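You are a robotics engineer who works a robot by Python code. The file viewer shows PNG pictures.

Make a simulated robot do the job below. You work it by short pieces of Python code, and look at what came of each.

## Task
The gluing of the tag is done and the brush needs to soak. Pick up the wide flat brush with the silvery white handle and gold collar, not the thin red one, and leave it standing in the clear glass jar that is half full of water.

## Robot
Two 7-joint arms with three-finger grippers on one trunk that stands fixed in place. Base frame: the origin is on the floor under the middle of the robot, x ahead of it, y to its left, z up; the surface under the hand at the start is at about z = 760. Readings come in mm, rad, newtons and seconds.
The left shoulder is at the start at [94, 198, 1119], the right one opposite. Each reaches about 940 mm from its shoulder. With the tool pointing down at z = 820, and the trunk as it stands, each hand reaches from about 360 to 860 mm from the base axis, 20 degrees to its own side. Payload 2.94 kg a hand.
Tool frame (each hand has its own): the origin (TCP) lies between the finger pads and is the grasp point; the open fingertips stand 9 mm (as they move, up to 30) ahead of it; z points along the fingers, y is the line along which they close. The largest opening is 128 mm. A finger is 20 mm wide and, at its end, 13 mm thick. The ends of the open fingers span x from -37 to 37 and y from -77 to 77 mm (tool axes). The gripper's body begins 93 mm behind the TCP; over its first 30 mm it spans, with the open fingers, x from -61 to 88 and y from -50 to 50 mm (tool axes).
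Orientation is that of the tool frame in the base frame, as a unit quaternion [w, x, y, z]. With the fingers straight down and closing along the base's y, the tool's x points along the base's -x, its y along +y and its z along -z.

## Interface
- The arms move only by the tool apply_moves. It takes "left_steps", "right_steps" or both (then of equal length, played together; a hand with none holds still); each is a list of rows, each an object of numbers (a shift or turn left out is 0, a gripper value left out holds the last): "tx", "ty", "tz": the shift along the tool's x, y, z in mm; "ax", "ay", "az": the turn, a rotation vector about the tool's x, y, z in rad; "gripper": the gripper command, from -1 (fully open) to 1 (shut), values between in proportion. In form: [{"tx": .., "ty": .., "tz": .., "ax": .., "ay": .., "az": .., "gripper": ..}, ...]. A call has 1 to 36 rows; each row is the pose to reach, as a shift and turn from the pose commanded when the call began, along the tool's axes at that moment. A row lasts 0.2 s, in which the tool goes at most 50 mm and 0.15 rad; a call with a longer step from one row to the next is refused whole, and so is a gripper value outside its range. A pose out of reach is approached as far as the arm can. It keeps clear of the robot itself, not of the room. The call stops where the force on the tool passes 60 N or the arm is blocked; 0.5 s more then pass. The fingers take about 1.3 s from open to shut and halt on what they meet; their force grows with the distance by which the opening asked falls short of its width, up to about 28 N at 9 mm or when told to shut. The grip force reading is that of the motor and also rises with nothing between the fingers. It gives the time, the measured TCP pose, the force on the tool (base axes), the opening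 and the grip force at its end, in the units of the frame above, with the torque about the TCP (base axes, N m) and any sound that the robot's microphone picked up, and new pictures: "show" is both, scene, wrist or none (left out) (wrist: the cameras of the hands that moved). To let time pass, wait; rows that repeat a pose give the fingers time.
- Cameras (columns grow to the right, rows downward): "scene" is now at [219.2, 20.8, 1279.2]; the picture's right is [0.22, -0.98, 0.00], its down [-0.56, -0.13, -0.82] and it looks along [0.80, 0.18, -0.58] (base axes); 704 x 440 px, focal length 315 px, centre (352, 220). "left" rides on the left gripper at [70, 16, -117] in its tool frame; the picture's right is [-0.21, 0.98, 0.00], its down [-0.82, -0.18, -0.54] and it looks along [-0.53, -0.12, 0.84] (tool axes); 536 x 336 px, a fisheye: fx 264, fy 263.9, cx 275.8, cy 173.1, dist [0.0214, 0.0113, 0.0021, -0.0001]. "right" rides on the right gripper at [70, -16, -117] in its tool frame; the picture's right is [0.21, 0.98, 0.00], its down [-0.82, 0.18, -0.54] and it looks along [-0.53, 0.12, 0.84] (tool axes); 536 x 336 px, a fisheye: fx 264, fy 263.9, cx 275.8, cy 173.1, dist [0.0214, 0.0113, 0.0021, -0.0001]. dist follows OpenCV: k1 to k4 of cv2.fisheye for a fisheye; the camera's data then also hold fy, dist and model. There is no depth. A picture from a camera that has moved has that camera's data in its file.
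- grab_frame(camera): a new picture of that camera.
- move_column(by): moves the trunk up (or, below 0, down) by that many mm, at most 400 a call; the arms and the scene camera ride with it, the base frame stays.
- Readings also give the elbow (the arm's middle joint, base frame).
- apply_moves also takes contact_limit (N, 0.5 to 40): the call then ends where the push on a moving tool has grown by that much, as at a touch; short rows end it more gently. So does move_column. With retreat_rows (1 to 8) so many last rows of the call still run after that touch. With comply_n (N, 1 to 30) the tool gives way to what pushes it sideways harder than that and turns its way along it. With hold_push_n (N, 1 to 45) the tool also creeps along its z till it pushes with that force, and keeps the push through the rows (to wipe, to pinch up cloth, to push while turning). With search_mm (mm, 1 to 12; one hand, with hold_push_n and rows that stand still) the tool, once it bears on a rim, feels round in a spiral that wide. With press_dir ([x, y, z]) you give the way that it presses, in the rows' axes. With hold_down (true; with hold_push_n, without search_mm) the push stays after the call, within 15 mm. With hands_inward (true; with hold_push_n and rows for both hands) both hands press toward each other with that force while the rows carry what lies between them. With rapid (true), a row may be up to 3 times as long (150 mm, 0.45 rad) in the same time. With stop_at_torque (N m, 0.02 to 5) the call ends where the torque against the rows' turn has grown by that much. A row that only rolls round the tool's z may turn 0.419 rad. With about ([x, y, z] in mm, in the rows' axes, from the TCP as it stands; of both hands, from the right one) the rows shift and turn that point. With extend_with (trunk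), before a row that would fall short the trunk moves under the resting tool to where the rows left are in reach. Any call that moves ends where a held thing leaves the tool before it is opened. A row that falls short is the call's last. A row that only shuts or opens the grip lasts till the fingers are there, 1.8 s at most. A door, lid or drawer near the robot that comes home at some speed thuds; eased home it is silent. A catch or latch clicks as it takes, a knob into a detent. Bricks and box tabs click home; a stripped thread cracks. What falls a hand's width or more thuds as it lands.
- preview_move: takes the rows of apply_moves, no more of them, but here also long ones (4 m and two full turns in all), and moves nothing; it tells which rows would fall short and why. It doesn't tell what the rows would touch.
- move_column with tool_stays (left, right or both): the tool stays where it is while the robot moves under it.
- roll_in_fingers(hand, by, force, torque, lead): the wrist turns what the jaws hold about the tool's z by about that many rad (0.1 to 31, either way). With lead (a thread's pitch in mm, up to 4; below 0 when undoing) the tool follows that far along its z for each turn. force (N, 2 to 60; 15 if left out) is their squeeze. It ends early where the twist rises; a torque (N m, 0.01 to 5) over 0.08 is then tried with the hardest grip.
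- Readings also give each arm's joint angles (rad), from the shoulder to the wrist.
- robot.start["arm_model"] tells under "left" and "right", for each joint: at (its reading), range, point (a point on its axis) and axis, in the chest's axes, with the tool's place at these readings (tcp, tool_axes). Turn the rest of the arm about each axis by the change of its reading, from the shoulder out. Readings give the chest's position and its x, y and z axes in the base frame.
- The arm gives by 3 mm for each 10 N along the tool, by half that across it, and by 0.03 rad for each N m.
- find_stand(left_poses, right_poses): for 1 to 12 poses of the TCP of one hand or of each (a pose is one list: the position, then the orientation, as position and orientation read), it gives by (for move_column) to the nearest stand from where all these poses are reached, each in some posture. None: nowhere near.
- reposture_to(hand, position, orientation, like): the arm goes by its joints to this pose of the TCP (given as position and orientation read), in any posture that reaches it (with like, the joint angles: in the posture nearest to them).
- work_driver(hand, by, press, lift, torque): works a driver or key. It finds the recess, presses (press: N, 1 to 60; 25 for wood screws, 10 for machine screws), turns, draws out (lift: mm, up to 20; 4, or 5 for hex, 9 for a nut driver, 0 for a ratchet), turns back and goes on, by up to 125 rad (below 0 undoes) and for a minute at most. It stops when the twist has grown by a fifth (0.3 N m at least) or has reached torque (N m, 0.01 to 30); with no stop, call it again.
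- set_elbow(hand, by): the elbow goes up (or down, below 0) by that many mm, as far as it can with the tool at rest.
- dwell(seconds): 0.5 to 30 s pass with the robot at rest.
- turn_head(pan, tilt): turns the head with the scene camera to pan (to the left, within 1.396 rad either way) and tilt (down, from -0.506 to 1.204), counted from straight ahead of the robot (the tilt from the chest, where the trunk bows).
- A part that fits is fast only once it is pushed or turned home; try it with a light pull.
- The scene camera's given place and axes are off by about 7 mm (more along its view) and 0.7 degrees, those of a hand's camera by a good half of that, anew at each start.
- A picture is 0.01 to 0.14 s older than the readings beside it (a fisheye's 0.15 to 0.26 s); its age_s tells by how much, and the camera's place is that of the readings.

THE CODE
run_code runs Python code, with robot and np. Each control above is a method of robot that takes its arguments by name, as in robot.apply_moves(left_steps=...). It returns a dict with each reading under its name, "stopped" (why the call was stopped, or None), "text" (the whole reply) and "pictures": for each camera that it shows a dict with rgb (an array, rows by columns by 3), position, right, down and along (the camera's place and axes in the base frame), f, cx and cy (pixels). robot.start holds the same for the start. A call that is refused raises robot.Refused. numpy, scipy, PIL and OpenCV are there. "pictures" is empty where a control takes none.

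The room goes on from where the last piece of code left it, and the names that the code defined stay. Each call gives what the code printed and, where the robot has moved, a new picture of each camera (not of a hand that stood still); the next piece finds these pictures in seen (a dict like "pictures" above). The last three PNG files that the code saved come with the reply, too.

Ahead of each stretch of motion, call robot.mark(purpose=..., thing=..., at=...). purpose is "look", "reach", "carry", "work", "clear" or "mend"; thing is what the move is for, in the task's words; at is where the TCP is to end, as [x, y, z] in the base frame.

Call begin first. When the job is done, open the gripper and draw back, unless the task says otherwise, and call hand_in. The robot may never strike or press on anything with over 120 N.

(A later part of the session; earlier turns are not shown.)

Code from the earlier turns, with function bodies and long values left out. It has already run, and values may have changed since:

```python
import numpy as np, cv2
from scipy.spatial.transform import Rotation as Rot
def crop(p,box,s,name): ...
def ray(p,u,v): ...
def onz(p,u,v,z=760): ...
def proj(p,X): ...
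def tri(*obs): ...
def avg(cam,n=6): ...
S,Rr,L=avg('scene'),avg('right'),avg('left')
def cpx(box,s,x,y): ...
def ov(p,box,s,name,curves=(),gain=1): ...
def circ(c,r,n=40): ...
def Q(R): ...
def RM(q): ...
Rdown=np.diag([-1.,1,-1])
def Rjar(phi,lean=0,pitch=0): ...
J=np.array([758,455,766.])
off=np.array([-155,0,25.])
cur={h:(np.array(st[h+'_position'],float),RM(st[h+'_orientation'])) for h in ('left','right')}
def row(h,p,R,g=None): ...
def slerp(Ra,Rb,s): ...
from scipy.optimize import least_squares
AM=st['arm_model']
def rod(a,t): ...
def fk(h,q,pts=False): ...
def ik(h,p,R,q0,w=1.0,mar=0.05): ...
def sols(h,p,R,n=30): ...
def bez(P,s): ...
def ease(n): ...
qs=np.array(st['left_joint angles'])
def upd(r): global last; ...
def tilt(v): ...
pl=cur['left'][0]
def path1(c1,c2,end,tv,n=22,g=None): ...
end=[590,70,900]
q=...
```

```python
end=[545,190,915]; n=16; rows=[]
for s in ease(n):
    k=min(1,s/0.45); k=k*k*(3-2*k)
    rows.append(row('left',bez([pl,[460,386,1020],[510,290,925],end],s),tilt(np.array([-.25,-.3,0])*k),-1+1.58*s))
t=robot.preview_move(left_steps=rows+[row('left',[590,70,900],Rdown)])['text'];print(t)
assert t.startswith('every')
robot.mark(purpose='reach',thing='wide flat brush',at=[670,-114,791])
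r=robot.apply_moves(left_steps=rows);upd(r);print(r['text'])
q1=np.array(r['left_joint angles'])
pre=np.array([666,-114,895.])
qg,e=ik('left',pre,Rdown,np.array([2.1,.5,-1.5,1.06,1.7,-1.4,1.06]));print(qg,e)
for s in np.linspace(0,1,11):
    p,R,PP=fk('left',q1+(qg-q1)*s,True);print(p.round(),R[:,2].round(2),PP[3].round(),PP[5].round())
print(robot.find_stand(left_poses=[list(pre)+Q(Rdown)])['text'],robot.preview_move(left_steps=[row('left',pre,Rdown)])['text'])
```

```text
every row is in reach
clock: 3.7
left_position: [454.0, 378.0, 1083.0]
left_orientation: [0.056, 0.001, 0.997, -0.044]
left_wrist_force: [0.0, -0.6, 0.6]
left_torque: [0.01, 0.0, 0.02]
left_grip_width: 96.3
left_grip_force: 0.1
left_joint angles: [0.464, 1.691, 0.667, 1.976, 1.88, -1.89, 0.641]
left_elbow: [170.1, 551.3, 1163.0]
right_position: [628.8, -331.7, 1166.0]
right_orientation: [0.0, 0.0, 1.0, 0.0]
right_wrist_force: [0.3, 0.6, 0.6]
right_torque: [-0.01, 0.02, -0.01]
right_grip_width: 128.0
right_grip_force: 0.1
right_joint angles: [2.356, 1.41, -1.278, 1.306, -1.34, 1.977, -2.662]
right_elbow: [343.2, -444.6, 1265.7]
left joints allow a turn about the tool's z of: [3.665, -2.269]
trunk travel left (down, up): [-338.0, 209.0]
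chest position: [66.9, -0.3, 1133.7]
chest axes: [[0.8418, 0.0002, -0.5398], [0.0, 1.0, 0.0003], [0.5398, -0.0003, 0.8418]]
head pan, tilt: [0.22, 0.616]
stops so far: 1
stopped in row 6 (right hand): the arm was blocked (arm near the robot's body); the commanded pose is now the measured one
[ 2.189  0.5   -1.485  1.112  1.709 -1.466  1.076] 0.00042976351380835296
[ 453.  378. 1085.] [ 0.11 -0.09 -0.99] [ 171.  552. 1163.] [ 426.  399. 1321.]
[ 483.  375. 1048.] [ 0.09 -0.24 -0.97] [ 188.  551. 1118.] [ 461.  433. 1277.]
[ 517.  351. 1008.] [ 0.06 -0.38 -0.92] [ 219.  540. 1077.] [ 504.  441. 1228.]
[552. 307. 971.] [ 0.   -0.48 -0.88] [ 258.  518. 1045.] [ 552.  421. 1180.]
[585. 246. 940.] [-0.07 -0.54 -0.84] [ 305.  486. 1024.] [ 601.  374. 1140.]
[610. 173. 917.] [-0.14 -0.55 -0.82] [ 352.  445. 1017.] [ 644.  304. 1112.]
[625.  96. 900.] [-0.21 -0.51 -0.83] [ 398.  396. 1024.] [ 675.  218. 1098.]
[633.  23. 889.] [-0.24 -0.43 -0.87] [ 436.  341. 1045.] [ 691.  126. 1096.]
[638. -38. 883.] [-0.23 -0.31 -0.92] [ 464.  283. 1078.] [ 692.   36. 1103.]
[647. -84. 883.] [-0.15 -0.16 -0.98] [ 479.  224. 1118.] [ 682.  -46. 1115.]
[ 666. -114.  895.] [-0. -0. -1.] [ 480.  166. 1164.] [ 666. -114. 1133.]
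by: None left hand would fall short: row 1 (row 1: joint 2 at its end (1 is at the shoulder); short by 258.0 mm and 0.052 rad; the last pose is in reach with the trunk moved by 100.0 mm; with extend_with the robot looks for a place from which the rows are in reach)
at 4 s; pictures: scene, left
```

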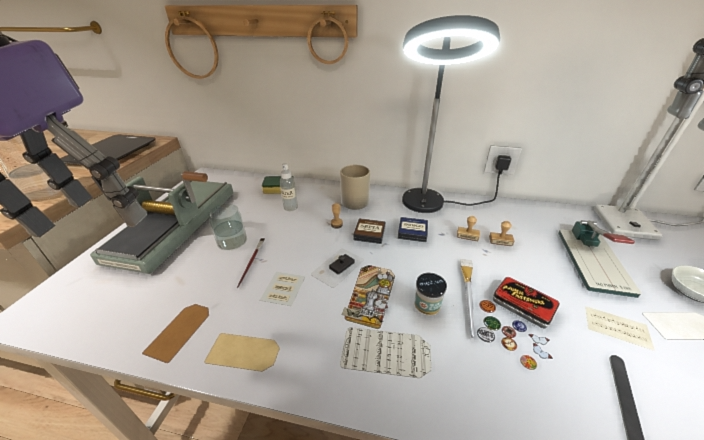

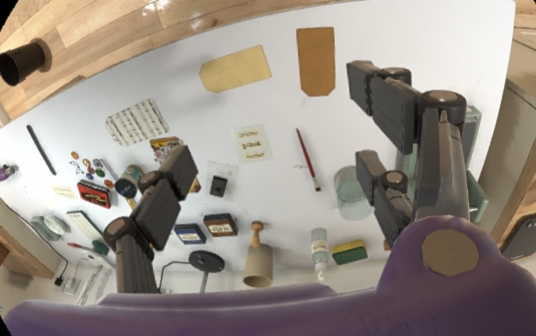

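```python
pl,Rl=cur['left'];pr,Rq=cur['right']
end=[545,190,915]; n=14; rows=[];rr=[]
Re=tilt([-.25,-.3,0]); tr=np.array([630,-380,1110.]);Rtr=tilt([0,-.25,0])
for s in ease(n):
    k=min(1,s/0.35)
    rows.append(row('left',bez([pl,[468,370,1000],[510,290,925],end],s),slerp(Rl,Re,k),-.5+1.08*s))
    rr.append(row('right',pr+(tr-pr)*min(1,2*s),slerp(Rq,Rtr,min(1,2*s))))
print(ik('right',tr,Rtr,np.array(last['right_joint angles']),1,0))
t=robot.preview_move(left_steps=rows+[row('left',[590,70,900],Rdown)],right_steps=rr+rr[-1:])['text'];print(t)
assert t.startswith('every')
robot.mark(purpose='reach',thing='wide flat brush',at=[670,-114,791])
r=robot.apply_moves(left_steps=rows,right_steps=rr);upd(r);print(r['text'])
q1=np.array(r['left_joint angles'])
for s in np.linspace(0,1,11):
    p,R,PP=fk('left',q1+(qg-q1)*s,True);print(p.round(),R[:,2].round(2),PP[3].round(),PP[5].round())
print(robot.find_stand(left_poses=[list(pre)+Q(Rdown)])['text'],robot.preview_move(left_steps=[row('left',pre,Rdown)])['text'])
```

```text
(array([ 2.223,  1.668, -1.293,  1.603, -1.408,  1.615, -2.677]), np.float64(0.003742599187970731))
every row is in reach
clock: 6.8
left_position: [544.7, 189.9, 915.6]
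left_orientation: [0.146, -0.001, 0.982, -0.123]
left_wrist_force: [-0.6, -0.2, 0.7]
left_torque: [0.01, -0.02, 0.01]
left_grip_width: 27.9
left_grip_force: 0.0
left_joint angles: [1.098, 1.333, -0.323, 2.201, 1.372, -1.48, 1.012]
left_elbow: [280.2, 506.5, 1045.3]
right_position: [630.1, -379.6, 1111.7]
right_orientation: [0.124, 0.002, 0.992, -0.002]
right_wrist_force: [-0.6, -0.1, 0.0]
right_torque: [0.03, -0.01, -0.01]
right_grip_width: 128.0
right_grip_force: 0.2
right_joint angles: [2.197, 1.658, -1.253, 1.597, -1.419, 1.634, -2.674]
right_elbow: [276.7, -499.5, 1238.9]
left joints allow a turn about the tool's z of: [4.014, -2.094]
right joints allow a turn about the tool's z of: [1.396, -0.175]
trunk travel left (down, up): [-338.0, 209.0]
chest position: [66.9, 0.0, 1134.2]
chest axes: [[0.842, 0.0001, -0.5394], [0.0, 1.0, 0.0001], [0.5394, -0.0001, 0.842]]
head pan, tilt: [0.222, 0.616]
stops so far: 1
[544. 190. 916.] [ 0.29 -0.24 -0.93] [ 280.  507. 1048.] [ 476.  247. 1136.]
[563. 160. 903.] [ 0.22 -0.29 -0.93] [ 310.  486. 1035.] [ 512.  230. 1124.]
[579. 125. 891.] [ 0.14 -0.33 -0.93] [ 341.  460. 1029.] [ 545.  205. 1113.]
[592.  88. 881.] [ 0.07 -0.35 -0.93] [ 371.  430. 1028.] [ 575.  172. 1103.]
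[603.  50. 873.] [ 0.01 -0.35 -0.94] [ 400.  397. 1034.] [ 601.  134. 1096.]
[611.  14. 868.] [-0.05 -0.33 -0.94] [ 426.  361. 1045.] [ 622.   91. 1092.]
[619. -20. 865.] [-0.08 -0.28 -0.96] [ 448.  324. 1061.] [ 639.   47. 1092.]
[627. -50. 865.] [-0.1  -0.23 -0.97] [ 464.  285. 1083.] [ 650.    4. 1095.]
[637. -76. 869.] [-0.09 -0.16 -0.98] [ 476.  245. 1107.] [ 659.  -39. 1103.]
[650. -97. 878.] [-0.06 -0.08 -1.  ] [ 481.  205. 1135.] [ 664.  -78. 1115.]
[ 666. -114.  895.] [-0. -0. -1.] [ 480.  166. 1164.] [ 666. -114. 1133.]
by: 100.0 left hand would fall short: row 1 (row 1: the arm would meet the robot's body; short by 125.0 mm and 0.14 rad; the last pose is in reach with the trunk moved by 100.0 mm; with extend_with the robot looks for a place from which the rows are in reach)
at 7 s; pictures: scene, right, left
```

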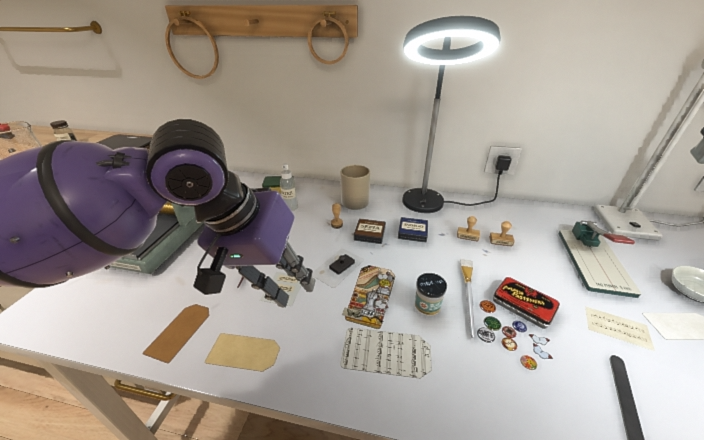

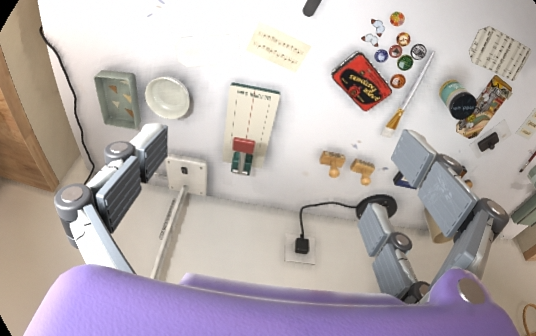

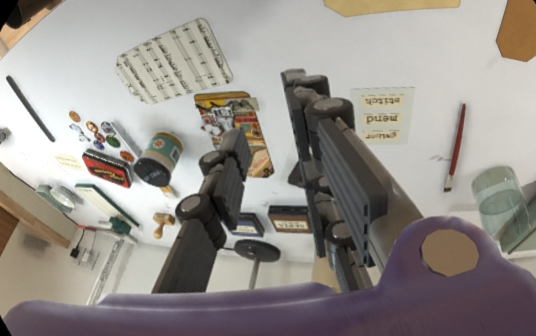

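```python
L2=seen['left'];R3=seen['right']
robot.mark(purpose='reach',thing='wide flat brush',at=[670,-114,791])
done=False
for tgt in ([655,-114,920],[630,-114,905],[610,-114,890]):
  for seed in ([2.1,.5,-1.5,1.06,1.7,-1.4,1.06],[1.95,.5,-1.15,1.2,1.4,-1.6,1.1]):
    qg,e=ik('left',np.array(tgt,float),Rdown,np.array(seed))
    try:
        r=robot.reposture_to(hand='left',position=tgt,orientation=[0,0,1,0],like=[float(x) for x in qg]);upd(r);print(tgt,qg,r['text']);done=True;break
    except robot.Refused as ex: print(tgt,qg,ex)
  if done:break
```

```text
[655, -114, 920] [ 2.221  0.529 -1.471  1.17   1.727 -1.494  1.113] it found no way there; nothing moved
[655, -114, 920] [ 2.044  0.478 -1.132  1.167  1.441 -1.699  1.116] it found no way there; nothing moved
[630, -114, 905] [ 2.203  0.562 -1.48   1.294  1.71  -1.463  1.2  ] it found no way there; nothing moved
[630, -114, 905] [ 2.005  0.507 -1.138  1.291  1.435 -1.69   1.2  ] it found no way there; nothing moved
[610, -114, 890] [ 2.185  0.581 -1.49   1.382  1.69  -1.436  1.266] it found no way there; nothing moved
[610, -114, 890] [ 1.972  0.524 -1.147  1.379  1.424 -1.679  1.262] it found no way there; nothing moved
at 7 s; pictures: scene
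```

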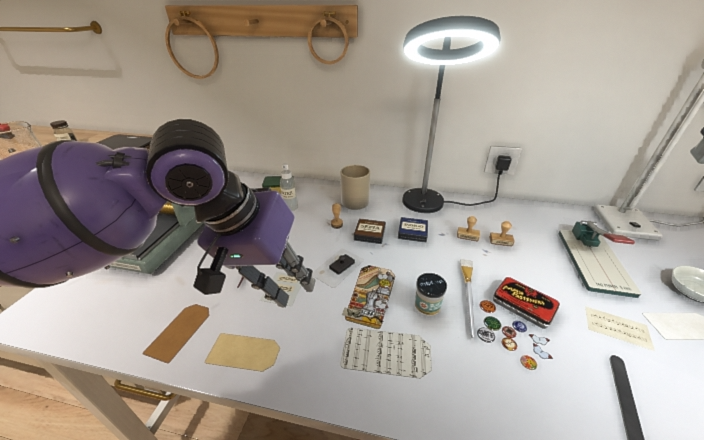

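```python
import re
q1=np.array(last['left_joint angles'])
def probe(tgt,R):
    t=robot.preview_move(left_steps=[row('left',tgt,R)])['text']
    m=re.search(r'short by ([\d.]+) mm',t); sh=float(m.group(1)) if m else 0
    p0,R0=cur['left'];f=1-sh/np.linalg.norm(np.array(tgt)-p0);q=np.array(last['left_joint angles'])
    for s in np.linspace(0,f,12): q,e=ik('left',p0+(np.array(tgt)-p0)*s,slerp(R0,R,s),q,1,0)
    print(tgt,t[27:175] or 'OK',np.round(q,2),fk('left',q,True)[2][3].round())
probe([666,-114,895],Rdown)
probe([666,-114,790],Rdown)
probe([950,200,1100],tilt([0,-1.5,0]))
probe([900,500,1200],tilt([0,-1.5,0]))
probe([850,-100,1050],tilt([0,-1.3,0]))
probe([750,-200,900],tilt([-.5,-.7,0]))
probe([750,200,900],Rdown)
probe([650,450,1050],Rdown)
R0=Rjar(35,0,10);R1=Rjar(35,20,10)
p0=J+[0,0,120]-R0@off; p1=J-20*R0[:,1]-R1@off
for ps in ([[668,-114,860]+Q(Rdown),[668,-114,790]+Q(Rdown)],[[640,-114,860]+Q(Rdown),[668,-114,790]+Q(Rdown)],[[640,-114,860]+Q(Rdown),[668,-114,790]+Q(Rdown),list(p0)+Q(R0),list(p1)+Q(R1)]):
    print(robot.find_stand(left_poses=ps)['text'])
```

```text
[666, -114, 895]  row 1 (row 1: the arm would meet the robot's body; short by 125.0 mm and 0.14 rad; the last pose is in reach with the trunk moved by 100.0 mm; with [ 1.66  0.74 -0.76  1.71  1.21 -1.81  1.16] [ 445.  306. 1026.]
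[666, -114, 790]  row 1 (row 1: the arm would meet the robot's body; short by 65.0 mm and 0.07 rad; another posture of the arm reaches the last pose; with extend_wit [ 1.66  0.53 -0.88  1.41  1.08 -1.71  1.08] [451. 233. 995.]
[950, 200, 1100] OK [ 1.57  0.83 -0.53  1.28  0.08 -0.68  0.91] [ 425.  348. 1020.]
[900, 500, 1200] OK [ 1.48  1.21 -0.21  1.05  1.12 -0.53 -0.07] [ 355.  462. 1083.]
[850, -100, 1050]  row 1 (row 1: the arm would meet the robot's body; short by 72.0 mm and 0.175 rad; another posture of the arm reaches the last pose; with extend_wi [ 1.76  0.63 -0.9   1.63  0.24 -1.41  1.2 ] [ 462.  257. 1039.]
[750, -200, 900] OK [ 1.63  0.4  -0.81  1.42  0.57 -1.12  1.18] [444. 191. 973.]
[750, 200, 900]  row 1 (row 1: the arm would meet the robot's body; short by 30.0 mm and 0.052 rad; the last pose is in reach with the trunk moved by 50.0 mm; with  [ 1.66  0.94 -0.7   1.29  1.25 -1.79  0.61] [ 425.  369. 1060.]
[650, 450, 1050]  row 1 (row 1: the arm would meet the robot's body; short by 22.0 mm and 0.035 rad; another posture of the arm reaches the last pose; with extend_wi [ 1.6   1.38 -0.48  1.29  1.42 -2.    0.26] [ 335.  482. 1136.]
by: None
by: None
by: None
at 7 s; pictures: scene
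```

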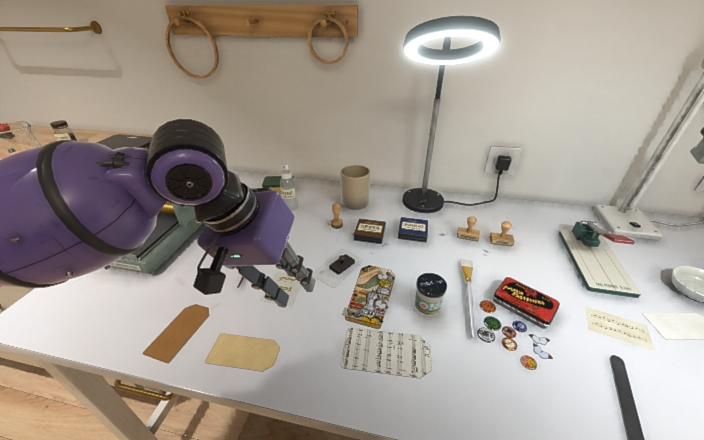

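```python
robot.mark(purpose='look',thing='wide flat brush',at=[float(x) for x in cur['left'][0]])
r=robot.turn_head(pan=0.0,tilt=0.52);upd(r);print(r['text'])
probe([666,-114,895],Rdown)
probe([666,-114,790],Rdown)
probe([750,200,900],Rdown)
```

```text
clock: 8.0
left_position: [544.7, 190.4, 915.7]
left_orientation: [0.147, -0.002, 0.981, -0.123]
left_wrist_force: [-0.1, 0.1, -0.8]
left_torque: [0.02, 0.0, -0.01]
left_grip_width: 27.9
left_grip_force: 0.1
left_joint angles: [1.094, 1.335, -0.321, 2.201, 1.372, -1.477, 1.012]
left_elbow: [280.9, 508.3, 1048.2]
right_position: [630.0, -379.6, 1111.7]
right_orientation: [0.124, 0.002, 0.992, -0.002]
right_wrist_force: [-0.7, 0.2, 0.9]
right_torque: [-0.05, 0.05, -0.04]
right_grip_width: 128.0
right_grip_force: 0.0
right_joint angles: [2.197, 1.658, -1.251, 1.597, -1.419, 1.634, -2.674]
right_elbow: [271.7, -500.1, 1241.2]
trunk travel left (down, up): [-338.0, 209.0]
chest position: [66.8, 0.1, 1134.2]
chest axes: [[0.8421, 0.0, -0.5393], [0.0, 1.0, 0.0], [0.5393, 0.0, 0.8421]]
head pan, tilt: [0.0, 0.522]
stops so far: 1
[666, -114, 895]  row 1 (row 1: the arm would meet the robot's body; short by 125.0 mm and 0.14 rad; the last pose is in reach with the trunk moved by 100.0 mm; with [ 1.66  0.74 -0.76  1.71  1.21 -1.81  1.16] [ 445.  306. 1026.]
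[666, -114, 790]  row 1 (row 1: the arm would meet the robot's body; short by 65.0 mm and 0.07 rad; another posture of the arm reaches the last pose; with extend_wit [ 1.66  0.53 -0.88  1.41  1.08 -1.71  1.08] [451. 233. 995.]
[750, 200, 900]  row 1 (row 1: the arm would meet the robot's body; short by 30.0 mm and 0.052 rad; the last pose is in reach with the trunk moved by 50.0 mm; with  [ 1.66  0.94 -0.7   1.29  1.25 -1.79  0.61] [ 425.  369. 1059.]
at 8 s; pictures: scene
```

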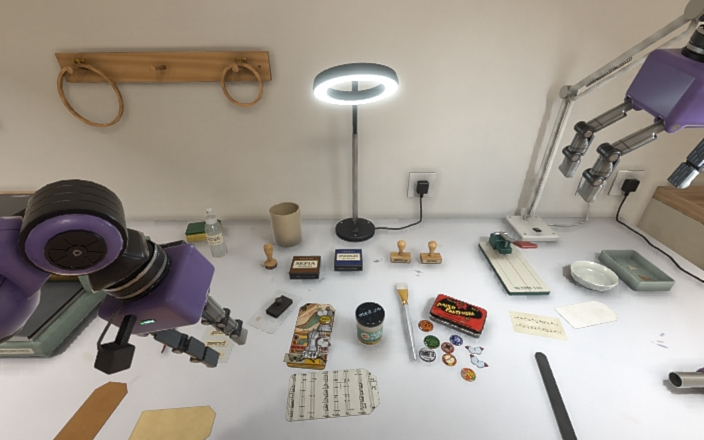

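```python
S2=seen['scene']
def ikfix(h,p,R,q0,j,val):
    rg=np.array(AM[h]['range']);lo,hi=rg[:,0],rg[:,1]
    q0=np.clip(q0,lo+1e-4,hi-1e-4)
    def f(q):
        a,b=fk(h,q);return np.r_[a-p,300*Rot.from_matrix(R.T@b).as_rotvec(),300*(q[j]-val)]
    s=least_squares(f,q0,bounds=(lo,hi),max_nfev=80);return s.x,np.linalg.norm(s.fun)
for x in (650,670):
  for z in (790,810,830):
    for j1 in (1.52,1.58,1.64):
        q,e=ikfix('left',np.array([x,-114.,z]),Rdown,np.array([1.58,.1,-.4,1.04,.5,-1.9,.75]),0,j1);print(x,z,np.round(q,2),round(e,1),fk('left',q,True)[2][3].round())
for z in (790,800,810,820,840,860,880):
    print(z,robot.preview_move(left_steps=[row('left',[666,-114,z],Rdown)])['text'][60:200])
```

```text
650 790 [ 1.52 -0.02 -0.21  1.12  0.24 -1.98  0.65] 0.0 [390.  74. 923.]
650 790 [ 1.58  0.15 -0.5   1.12  0.6  -1.9   0.84] 0.0 [419. 117. 944.]
650 790 [ 1.64  0.24 -0.68  1.12  0.81 -1.82  0.94] 0.0 [436. 139. 966.]
650 810 [ 1.53  0.   -0.23  1.16  0.28 -2.01  0.67] 5.9 [395.  79. 927.]
650 810 [ 1.58  0.11 -0.4   1.14  0.51 -1.97  0.8 ] 0.0 [415. 104. 943.]
650 810 [ 1.64  0.22 -0.61  1.14  0.76 -1.89  0.92] 0.0 [434. 132. 966.]
650 830 [ 1.55  0.08 -0.33  1.2   0.43 -2.01  0.76] 15.7 [408. 100. 934.]
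650 830 [ 1.59  0.1  -0.37  1.17  0.49 -2.01  0.79] 4.3 [416. 102. 946.]
650 830 [ 1.64  0.19 -0.52  1.16  0.68 -1.95  0.89] 0.0 [432. 122. 965.]
670 790 [ 1.54 -0.12 -0.    1.06 -0.   -1.95  0.5 ] 8.3 [380.  45. 928.]
670 790 [ 1.58  0.   -0.22  1.01  0.27 -1.92  0.64] 0.0 [403.  74. 942.]
670 790 [ 1.64  0.16 -0.53  1.01  0.64 -1.84  0.81] 0.0 [429. 113. 964.]
670 810 [ 1.54 -0.12 -0.    1.1   0.   -1.99  0.5 ] 12.4 [381.  45. 930.]
670 810 [ 1.58 -0.11  0.    1.04  0.02 -1.98  0.51] 1.7 [389.  43. 942.]
670 810 [ 1.64  0.13 -0.44  1.03  0.56 -1.9   0.78] 0.0 [426. 103. 963.]
670 830 [ 1.56 -0.1  -0.03  1.12  0.04 -2.01  0.53] 18.6 [387.  49. 934.]
670 830 [ 1.6  -0.04 -0.11  1.07  0.17 -2.01  0.59] 7.4 [401.  61. 946.]
670 830 [ 1.64  0.07 -0.31  1.05  0.43 -1.97  0.72] 0.0 [421.  87. 962.]
790  the robot's body; short by 65.0 mm and 0.07 rad; another posture of the arm reaches the last pose; with extend_with the robot looks for a p
800  the robot's body; short by 62.0 mm and 0.07 rad; another posture of the arm reaches the last pose; with extend_with the robot looks for a p
810  the robot's body; short by 84.0 mm and 0.087 rad; another posture of the arm reaches the last pose; with extend_with the robot looks for a 
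820  the robot's body; short by 73.0 mm and 0.087 rad; another posture of the arm reaches the last pose; with extend_with the robot looks for a 
840  the robot's body; short by 84.0 mm and 0.087 rad; the last pose is in reach with the trunk moved by 50.0 mm; with extend_with the robot loo
860  the robot's body; short by 107.0 mm and 0.122 rad; the last pose is in reach with the trunk moved by 50.0 mm; with extend_with the robot lo
880  the robot's body; short by 117.0 mm and 0.14 rad; the last pose is in reach with the trunk moved by 50.0 mm; with extend_with the robot loo
at 8 s; pictures: scene
```

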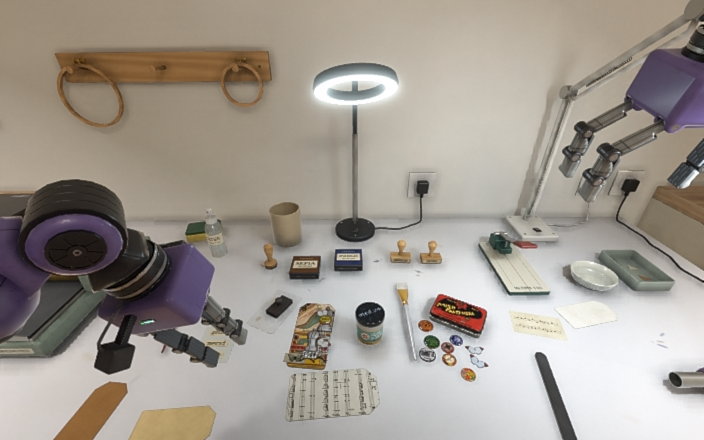

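```python
robot.mark(purpose='reach',thing='wide flat brush',at=[668,-114,791])
r=robot.move_column(by=55);upd(r);print(r['text'])
CP=np.array(r['chest position']); CA=np.array(r['chest axes']).T
print(fk('left',r['left_joint angles'],True))
probe([666,-114,860],Rdown)
probe([666,-114,820],Rdown)
probe([666,-114,790],Rdown)
probe([620,-114,860],Rdown)
```

```text
clock: 9.2
left_position: [545.0, 190.0, 968.8]
left_orientation: [0.147, -0.002, 0.982, -0.122]
left_wrist_force: [0.1, 0.6, 0.4]
left_torque: [0.01, 0.0, 0.01]
left_grip_width: 27.9
left_grip_force: 0.0
left_joint angles: [1.063, 1.285, -0.332, 2.169, 1.358, -1.503, 0.99]
left_elbow: [276.0, 504.0, 1094.5]
right_position: [631.3, -379.9, 1164.6]
right_orientation: [0.124, 0.001, 0.992, 0.0]
right_wrist_force: [0.0, -0.9, -0.4]
right_torque: [0.0, 0.03, -0.01]
right_grip_width: 128.0
right_grip_force: 0.1
right_joint angles: [1.726, 1.52, -0.677, 1.543, -1.574, 1.806, -2.676]
right_elbow: [294.8, -497.6, 1246.5]
trunk travel left (down, up): [-393.0, 154.0]
chest position: [57.7, -0.5, 1187.3]
chest axes: [[0.8721, 0.0, -0.4892], [0.0, 1.0, 0.0], [0.4892, 0.0, 0.8721]]
head pan, tilt: [-0.002, 0.522]
stops so far: 1
(array([544.566, 189.906, 969.981]), array([[-0.957,  0.035,  0.287],
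       [-0.037,  0.97 , -0.241],
       [-0.287, -0.242, -0.927]]), [array([  75.142,  125.1  , 1177.516]), array([  96.725,  194.773, 1177.501]), array([ 142.226,  290.403, 1150.731]), array([ 276.544,  501.697, 1094.154]), array([ 358.549,  431.218, 1122.968]), array([ 476.125,  247.342, 1190.564]), array([ 491.968,  234.058, 1139.594])])
[666, -114, 860]  row 1 (row 1: the arm would meet the robot's body; short by 38.0 mm and 0.035 rad; another posture of the arm reaches the last pose; with extend_wi [ 1.67  0.43 -0.89  1.24  1.08 -1.71  1.03] [ 449.  197. 1063.]
[666, -114, 820]  row 1 (row 1: the arm would meet the robot's body; short by 34.0 mm and 0.035 rad; another posture of the arm reaches the last pose; with extend_wi [ 1.64  0.39 -0.91  1.17  1.04 -1.65  0.99] [ 443.  187. 1047.]
[666, -114, 790] OK [ 1.67  0.25 -0.94  0.9   1.01 -1.57  0.9 ] [ 437.  133. 1046.]
[620, -114, 860]  row 1 (row 1: the arm would meet the robot's body; short by 12.0 mm and 0.017 rad; another posture of the arm reaches the last pose; with extend_wi [ 1.65  0.4  -0.91  1.31  1.08 -1.75  1.12] [ 445.  187. 1053.]
at 9 s; pictures: scene, right, left
```

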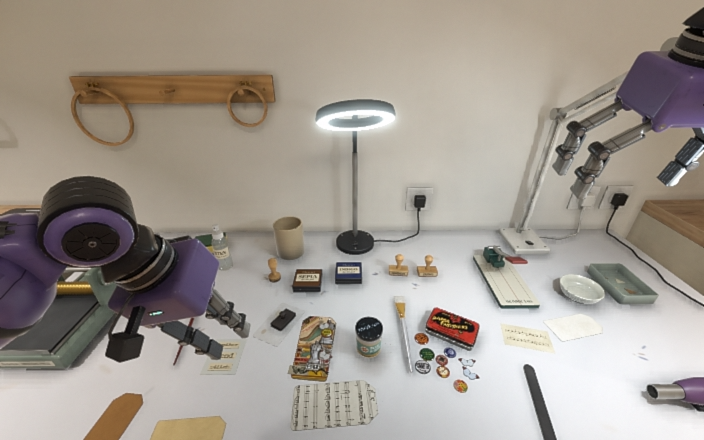

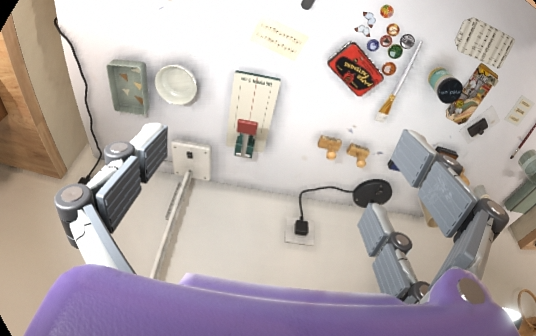

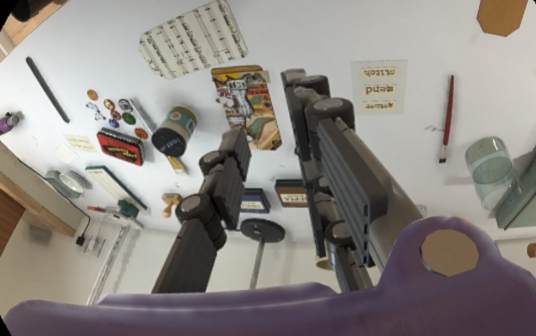

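```python
L3=avg('left');S3=avg('scene');R4=seen['right']
q1=np.array(last['left_joint angles'])
for tgt in ([666,-114,790],[666,-114,825],[650,-114,850],[620,-114,850],[600,-110,860]):
    for j1 in (1.42,1.48,1.54):
        q,e=ikfix('left',np.array(tgt,float),Rdown,np.array([1.5,.1,-.4,1.04,.5,-1.9,.75]),0,j1);print(tgt,np.round(q,2),round(e,1),fk('left',q,True)[2][3].round())
for tgt,j1 in (([620,-114,850],1.48),([660,-114,835],1.53)):
  qg,e=ikfix('left',np.array(tgt,float),Rdown,np.array([1.5,.1,-.4,1.04,.5,-1.9,.75]),0,j1)
  for s in np.linspace(0,1,11):
    p,R,PP=fk('left',q1+(qg-q1)*s,True);print(p.round(),R[:,2].round(2),PP[3].round(),PP[5].round())
```

```text
[666, -114, 790] [ 1.44 -0.14 -0.    0.96 -0.02 -1.81  0.49] 10.5 [363.  48. 971.]
[666, -114, 790] [ 1.48 -0.13  0.    0.89 -0.   -1.8   0.5 ] 0.9 [371.  46. 983.]
[666, -114, 790] [ 1.54  0.09 -0.49  0.89  0.55 -1.73  0.74] 0.0 [ 407.  100. 1002.]
[666, -114, 825] [ 1.45 -0.14 -0.    1.05 -0.02 -1.9   0.49] 15.3 [365.  47. 974.]
[666, -114, 825] [ 1.49 -0.13  0.    0.98  0.   -1.88  0.5 ] 5.1 [373.  46. 985.]
[666, -114, 825] [ 1.54  0.04 -0.35  0.95  0.42 -1.84  0.69] 0.0 [ 403.   88. 1002.]
[650, -114, 850] [ 1.44 -0.16  0.    1.14 -0.03 -1.99  0.49] 11.5 [361.  42. 972.]
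[650, -114, 850] [ 1.48 -0.15 -0.    1.08 -0.01 -1.98  0.5 ] 0.7 [369.  42. 983.]
[650, -114, 850] [ 1.54  0.11 -0.45  1.07  0.55 -1.9   0.79] 0.0 [ 410.  107. 1003.]
[620, -114, 850] [ 1.43  0.04 -0.34  1.24  0.39 -2.01  0.77] 4.2 [382.  98. 968.]
[620, -114, 850] [ 1.48  0.13 -0.49  1.23  0.59 -1.96  0.88] 0.0 [402. 122. 985.]
[620, -114, 850] [ 1.54  0.23 -0.66  1.23  0.79 -1.88  0.98] 0.0 [ 420.  145. 1007.]
[600, -110, 860] [ 1.43  0.15 -0.5   1.35  0.61 -2.01  0.93] 6.9 [395. 134. 972.]
[600, -110, 860] [ 1.48  0.2  -0.59  1.34  0.71 -1.98  0.99] 0.0 [408. 144. 987.]
[600, -110, 860] [ 1.54  0.29 -0.72  1.34  0.88 -1.9   1.07] 0.0 [ 423.  164. 1010.]
[545. 190. 970.] [ 0.29 -0.24 -0.93] [ 277.  502. 1094.] [ 476.  247. 1191.]
[576. 178. 960.] [ 0.3  -0.25 -0.92] [ 299.  478. 1066.] [ 506.  237. 1180.]
[603. 162. 948.] [ 0.29 -0.25 -0.92] [ 320.  450. 1042.] [ 534.  221. 1167.]
[626. 140. 933.] [ 0.27 -0.25 -0.93] [ 341.  418. 1021.] [ 560.  199. 1154.]
[643. 114. 918.] [ 0.25 -0.24 -0.94] [ 359.  381. 1004.] [ 584.  171. 1141.]
[655.  83. 902.] [ 0.21 -0.22 -0.95] [375. 342. 991.] [ 604.  136. 1129.]
[660.  47. 887.] [ 0.17 -0.2  -0.97] [389. 300. 983.] [ 620.   95. 1117.]
[660.   9. 874.] [ 0.13 -0.17 -0.98] [398. 257. 978.] [ 630.   48. 1107.]
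[653. -32. 863.] [ 0.08 -0.12 -0.99] [404. 212. 977.] [ 634.   -3. 1099.]
[639. -73. 855.] [ 0.04 -0.07 -1.  ] [405. 167. 979.] [ 631.  -57. 1092.]
[ 620. -114.  850.] [-0. -0. -1.] [402. 122. 985.] [ 620. -114. 1088.]
[545. 190. 970.] [ 0.29 -0.24 -0.93] [ 277.  502. 1094.] [ 476.  247. 1191.]
[589. 181. 967.] [ 0.32 -0.25 -0.91] [ 301.  476. 1065.] [ 512.  241. 1184.]
[627. 169. 959.] [ 0.34 -0.26 -0.9 ] [ 324.  446. 1040.] [ 546.  230. 1174.]
[660. 151. 947.] [ 0.34 -0.25 -0.91] [ 346.  410. 1019.] [ 579.  211. 1162.]
[685. 127. 931.] [ 0.32 -0.25 -0.91] [ 366.  371. 1003.] [ 608.  186. 1149.]
[702.  97. 914.] [ 0.29 -0.23 -0.93] [383. 327. 992.] [ 634.  152. 1135.]
[712.  61. 895.] [ 0.24 -0.21 -0.95] [397. 282. 985.] [ 654.  111. 1121.]
[712.  21. 877.] [ 0.18 -0.18 -0.97] [405. 234. 983.] [ 668.   63. 1107.]
[703. -23. 860.] [ 0.12 -0.13 -0.98] [410. 186. 985.] [ 675.    8. 1094.]
[686. -69. 846.] [ 0.06 -0.08 -1.  ] [408. 138. 990.] [ 672.  -51. 1083.]
[ 660. -114.  835.] [-0.  0. -1.] [402.  90. 999.] [ 660. -114. 1073.]
at 9 s; pictures: none, as the robot has not moved
```

```python
ov(L3,(70,70,230,190),7,'a.png'); ov(L2,(50,100,210,220),7,'b.png')
print('pot top',tri((Rr,328,83.7),(R3,462,106),(R4,449,90)))
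pl,Rl=cur['left']
for c1,c2,pw in (([545,50,900],[560,-114,860],1),([545,50,900],[560,-114,860],3),([500,50,900],[540,-130,870],1),([545,50,960],[560,-114,900],1),([545,50,960],[560,-114,900],3),([545,100,860],[560,-114,830],1),([545,100,860],[560,-114,830],.5)):
    e3=[664,-114,825];rows=[];q=q1.copy();mx=0
    for s in ease(16):
        p=bez([pl,c1,c2,e3],s);R=slerp(Rl,Rdown,s**pw);rows.append(row('left',p,R));q,e=ik('left',p,R,q,1,0);mx=max(mx,q[0])
    t=robot.preview_move(left_steps=rows+[row('left',[666,-114,790],Rdown)])['text']
    print(c1,c2,pw,t[27:120] or 'OK',np.round(q,2),round(mx,2))
for tgt,j1 in (([575,-100,865],1.46),([560,-80,870],1.43)):
  qg,e=ikfix('left',np.array(tgt,float),tilt([0,-.1,0]),np.array([1.5,.1,-.4,1.04,.5,-1.9,.75]),0,j1-.06);print(qg,e)
  for s in np.linspace(0.5,1,6):
    p,R,PP=fk('left',q1+(qg-q1)*s,True);print(p.round(),R[:,2].round(2),PP[3].round(),PP[5].round())
  q=qg
  for s in ease(6): q,e=ik('left',bez([tgt,[666,-114,820]],s),slerp(tilt([0,-.1,0]),Rdown,s),q,1,0)
  print(q)
```

```text
pot top (array([671.607, -29.542, 815.101]), [0.7, 0.6, 0.6])
[545, 50, 900] [560, -114, 860] 1  row 15 (row 15: the arm would meet the robot's body; short by 11.0 mm and 0.017 rad; another [ 1.7   0.28 -0.93  0.97  1.05 -1.63  0.94] 1.7
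[545, 50, 900] [560, -114, 860] 3  row 14 (row 14: the arm would meet the robot's body; short by 8.0 mm and 0.017 rad; another  [ 1.69  0.28 -0.91  0.97  1.02 -1.64  0.93] 1.69
[500, 50, 900] [540, -130, 870] 1  row 14 (row 14: the arm would meet the robot's body; short by 9.0 mm and 0.017 rad; another  [ 1.7   0.28 -0.93  0.97  1.05 -1.63  0.94] 1.7
[545, 50, 960] [560, -114, 900] 1  row 15 (row 15: the arm would meet the robot's body; short by 12.0 mm and 0.017 rad; another [ 1.71  0.29 -0.95  0.97  1.07 -1.62  0.95] 1.71
[545, 50, 960] [560, -114, 900] 3  row 15 (row 15: the arm would meet the robot's body; short by 12.0 mm and 0.035 rad; another [ 1.7   0.28 -0.93  0.97  1.05 -1.63  0.94] 1.7
[545, 100, 860] [560, -114, 830] 1  row 15 (row 15: the arm would meet the robot's body; short by 9.0 mm and 0.017 rad; another  [ 1.7   0.28 -0.91  0.97  1.03 -1.64  0.94] 1.7
[545, 100, 860] [560, -114, 830] 0.5  row 14 (row 14: the arm would meet the robot's body; short by 7.0 mm and 0.0 rad; another po [ 1.7   0.28 -0.93  0.97  1.04 -1.63  0.94] 1.7
[ 1.401  0.244 -0.62   1.561  0.662 -2.007  1.066] 0.6352591494773135
[605.  77. 897.] [ 0.2  -0.19 -0.96] [363. 362. 991.] [ 559.  123. 1125.]
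[607.  44. 885.] [ 0.17 -0.17 -0.97] [375. 326. 979.] [ 567.   84. 1116.]
[605.  10. 876.] [ 0.15 -0.13 -0.98] [385. 287. 971.] [ 570.   42. 1109.]
[599. -26. 869.] [ 0.12 -0.1  -0.99] [392. 248. 966.] [ 569.   -4. 1104.]
[589. -63. 865.] [ 0.11 -0.05 -0.99] [395. 207. 964.] [ 563.  -51. 1102.]
[ 575. -100.  865.] [ 0.1  -0.   -0.99] [395. 167. 965.] [ 551. -100. 1101.]
[ 1.592  0.156 -0.602  0.944  0.698 -1.753  0.813]
[ 1.381  0.327 -0.656  1.672  0.742 -2.007  1.131] 5.385079241925429
[588.  82. 898.] [ 0.18 -0.19 -0.97] [358. 375. 996.] [ 545.  127. 1127.]
[588.  52. 887.] [ 0.16 -0.16 -0.97] [370. 342. 984.] [ 551.   91. 1119.]
[586.  20. 878.] [ 0.14 -0.13 -0.98] [381. 308. 975.] [ 553.   52. 1112.]
[580. -12. 872.] [ 0.12 -0.1  -0.99] [388. 272. 969.] [ 552.   11. 1107.]
[572. -46. 868.] [ 0.11 -0.06 -0.99] [393. 235. 966.] [ 546.  -33. 1104.]
[560. -79. 867.] [ 0.1  -0.01 -0.99] [396. 197. 965.] [ 535.  -77. 1104.]
[ 1.609  0.181 -0.662  0.945  0.764 -1.731  0.838]
at 9 s; pictures: scene, a.png, b.png
```

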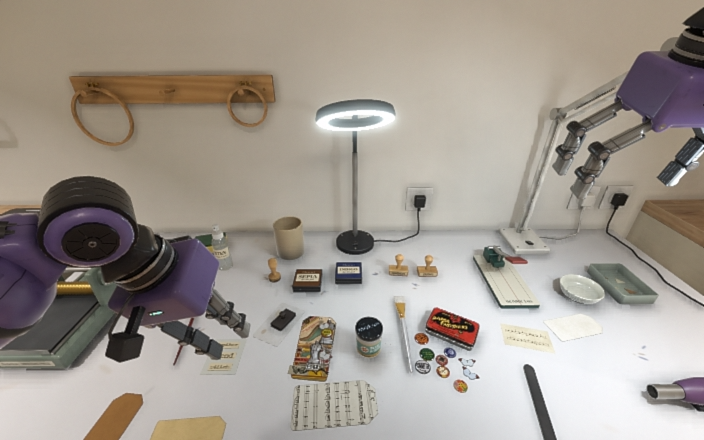

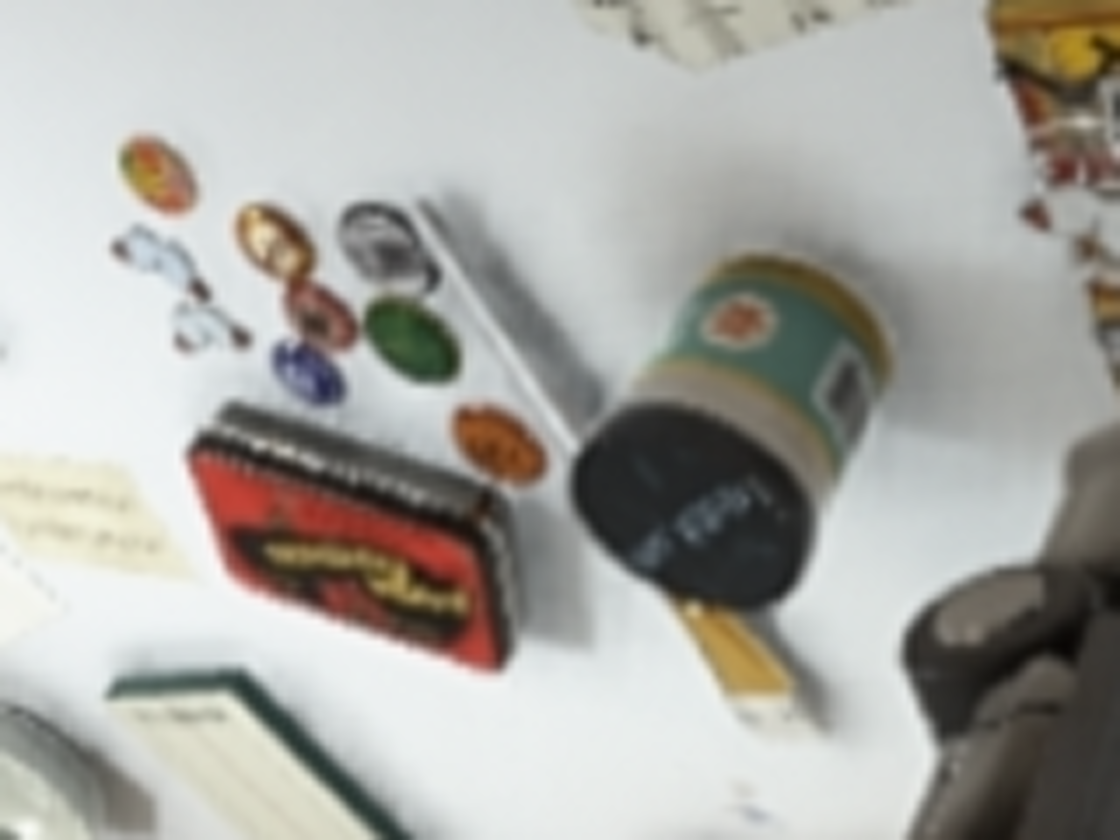

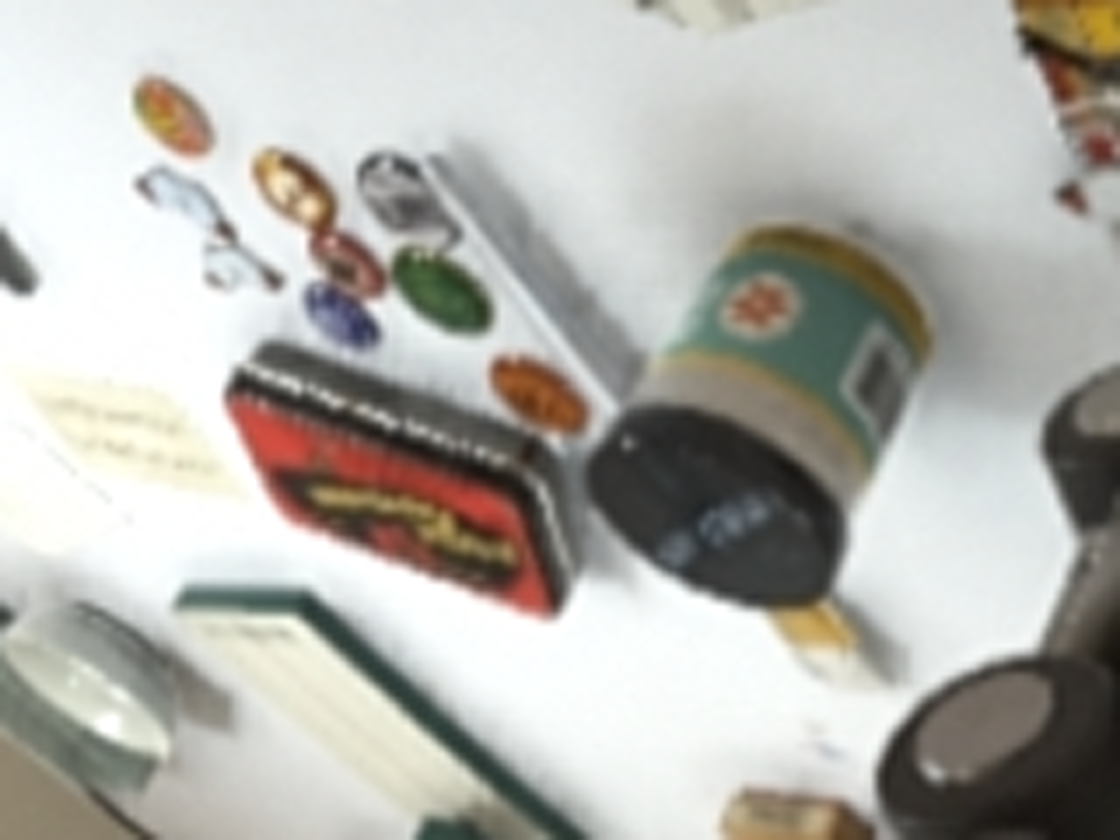

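```python
tgt=[588,-113,862];Rt=tilt([0,-.13,0])
qg,e=ikfix('left',np.array(tgt,float),Rt,np.array([1.5,.1,-.4,1.04,.5,-1.9,.75]),0,1.415);print(qg,e)
robot.mark(purpose='reach',thing='wide flat brush',at=[668,-114,791])
r=robot.reposture_to(hand='left',position=tgt,orientation=[float(x) for x in Q(Rt)],like=[float(x) for x in qg]);upd(r);print(r['text'])
L4=avg('left');ov(L4,(0,0,536,336),3,'a.png')
probe([666,-114,820],Rdown);probe([666,-114,790],Rdown)
```

```text
[ 1.415  0.206 -0.614  1.503  0.602 -1.976  1.035] 8.024760504429433e-13
clock: 12.1
left_position: [587.9, -112.5, 862.5]
left_orientation: [0.064, 0.002, 0.998, 0.0]
left_wrist_force: [-0.1, 0.4, -0.7]
left_torque: [-0.05, -0.01, -0.03]
left_grip_width: 27.9
left_grip_force: 0.0
left_joint angles: [1.429, 0.216, -0.63, 1.501, 0.627, -1.972, 1.049]
left_elbow: [396.6, 155.8, 969.2]
right_position: [631.8, -379.6, 1165.9]
right_orientation: [0.125, 0.001, 0.992, 0.0]
right_wrist_force: [-0.4, -1.0, -0.1]
right_torque: [-0.01, -0.02, 0.0]
right_grip_width: 128.0
right_grip_force: 0.1
right_joint angles: [1.73, 1.522, -0.677, 1.545, -1.573, 1.806, -2.676]
right_elbow: [294.3, -496.9, 1243.9]
trunk travel left (down, up): [-393.0, 154.0]
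chest position: [57.3, 0.7, 1185.5]
chest axes: [[0.8719, -0.0001, -0.4897], [0.0001, 1.0, -0.0001], [0.4897, 0.0001, 0.8719]]
head pan, tilt: [0.0, 0.522]
stops so far: 1
[666, -114, 820] OK [ 1.59  0.15 -0.59  0.94  0.69 -1.76  0.81] [ 421.  114. 1020.]
[666, -114, 790] OK [ 1.57  0.14 -0.61  0.89  0.67 -1.69  0.79] [ 415.  111. 1011.]
at 12 s; pictures: scene, left, a.png
```

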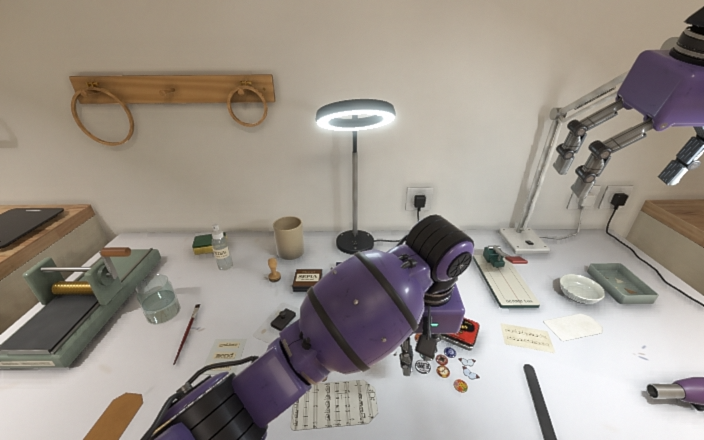

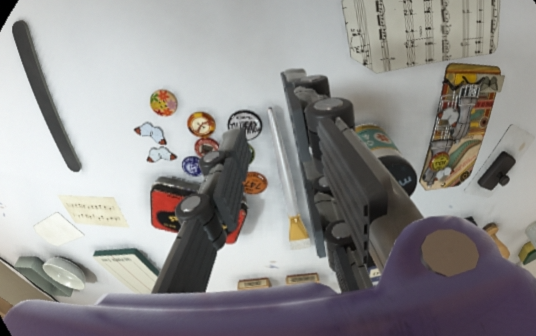

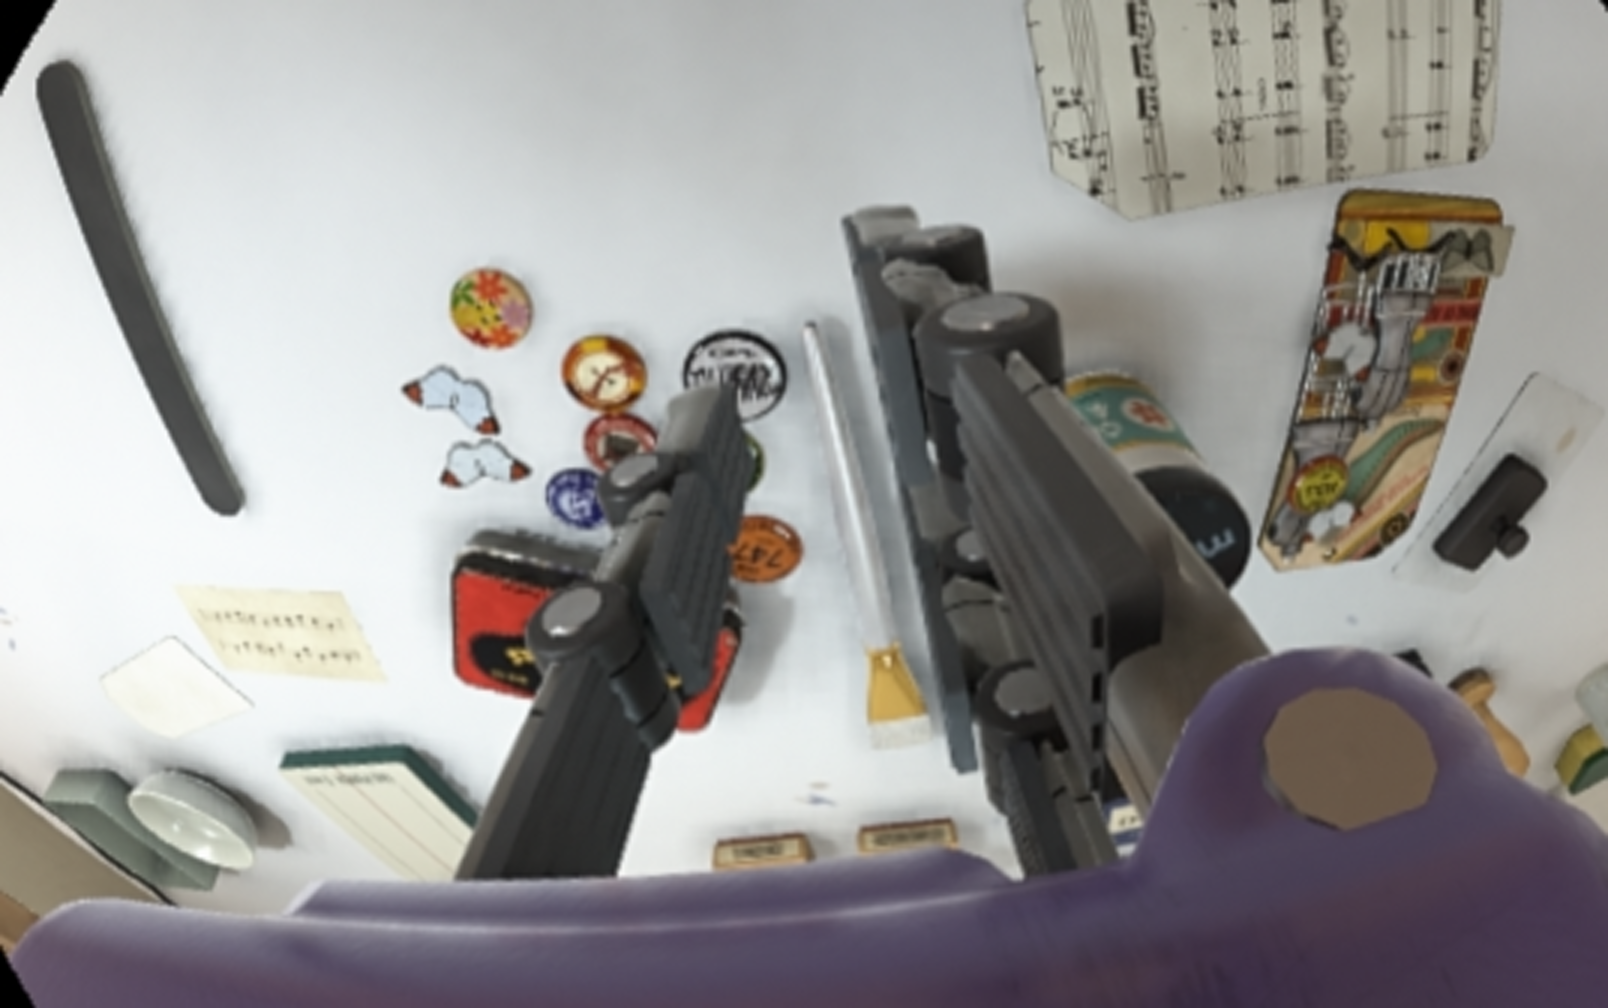

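```python
u3=lambda x,y:((x+.5)/3-.5,(y+.5)/3-.5)
a3=lambda x,y:(L3,*cpx((70,70),7,x,y)); a2=lambda x,y:(L2,*cpx((50,100),7,x,y))
print('flower button',tri((L4,*u3(491,308)),a3(159,174),a2(175,116)))
print('gold button',tri((L4,*u3(604,373)),a3(276,241),a2(294,188)))
print('tag corner',tri((L4,*u3(1131,220)),a3(695,72),a2(706,33)))
print('handle end',tri((L4,*u3(809,321)),a3(421,200),a2(432,154)))
for n,(x,y,z) in dict(end=(809,321,765),mid=(848,490,765),f0=(883,649,767),f1=(897,719,766),tip=(902,744,764),orangeR=(803,548,762),greenR=(764,460,762),silverR=(788,372,762)).items(): print(n,onz(L4,*u3(x,y),z))
def toolcam(p,h='left'):
    P0,R0=cur[h];q=dict(p);q['position']=R0.T@(p['position']-P0)
    for k in('right','down','along'):q[k]=R0.T@p[k]
    return q
T4=toolcam(L4);print(T4['position'])
def onax(p,u,v,ax,val):
    o,d=ray(p,u,v);return o+d*(val-o[ax])/d[ax]
print('single tip',onax(T4,*u3(735,380),0,10),onax(T4,*u3(672,400),0,10),'double tip',onax(T4,*u3(843,217),0,37),onax(T4,*u3(912,207),0,37))
ov(L4,(205,60,345,255),5,'a.png',gain=1.3)
```

```text
flower button (array([ 571.233, -208.524,  761.347]), [1.0, 2.0, 2.8])
gold button (array([ 600.872, -182.815,  761.687]), [0.5, 2.2, 2.4])
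tag corner (array([585.681, -23.252, 762.167]), [0.3, 1.8, 1.6])
handle end (array([ 598.189, -118.53 ,  765.158]), [0.5, 1.8, 2.1])
end [ 597.83  -118.821  765.   ]
mid [ 659.582 -120.329  765.   ]
f0 [ 737.952 -122.434  767.   ]
f1 [ 787.305 -124.463  766.   ]
tip [ 810.504 -125.514  764.   ]
orangeR [ 683.307 -141.162  762.   ]
greenR [ 643.547 -144.396  762.   ]
silverR [ 614.141 -129.039  762.   ]
[  70.645   13.988 -116.575]
single tip [ 10.    -20.101  44.176] [ 10.    -34.146  40.605] double tip [37.    10.093 60.112] [37.    25.231 56.004]
at 12 s; pictures: a.png
```

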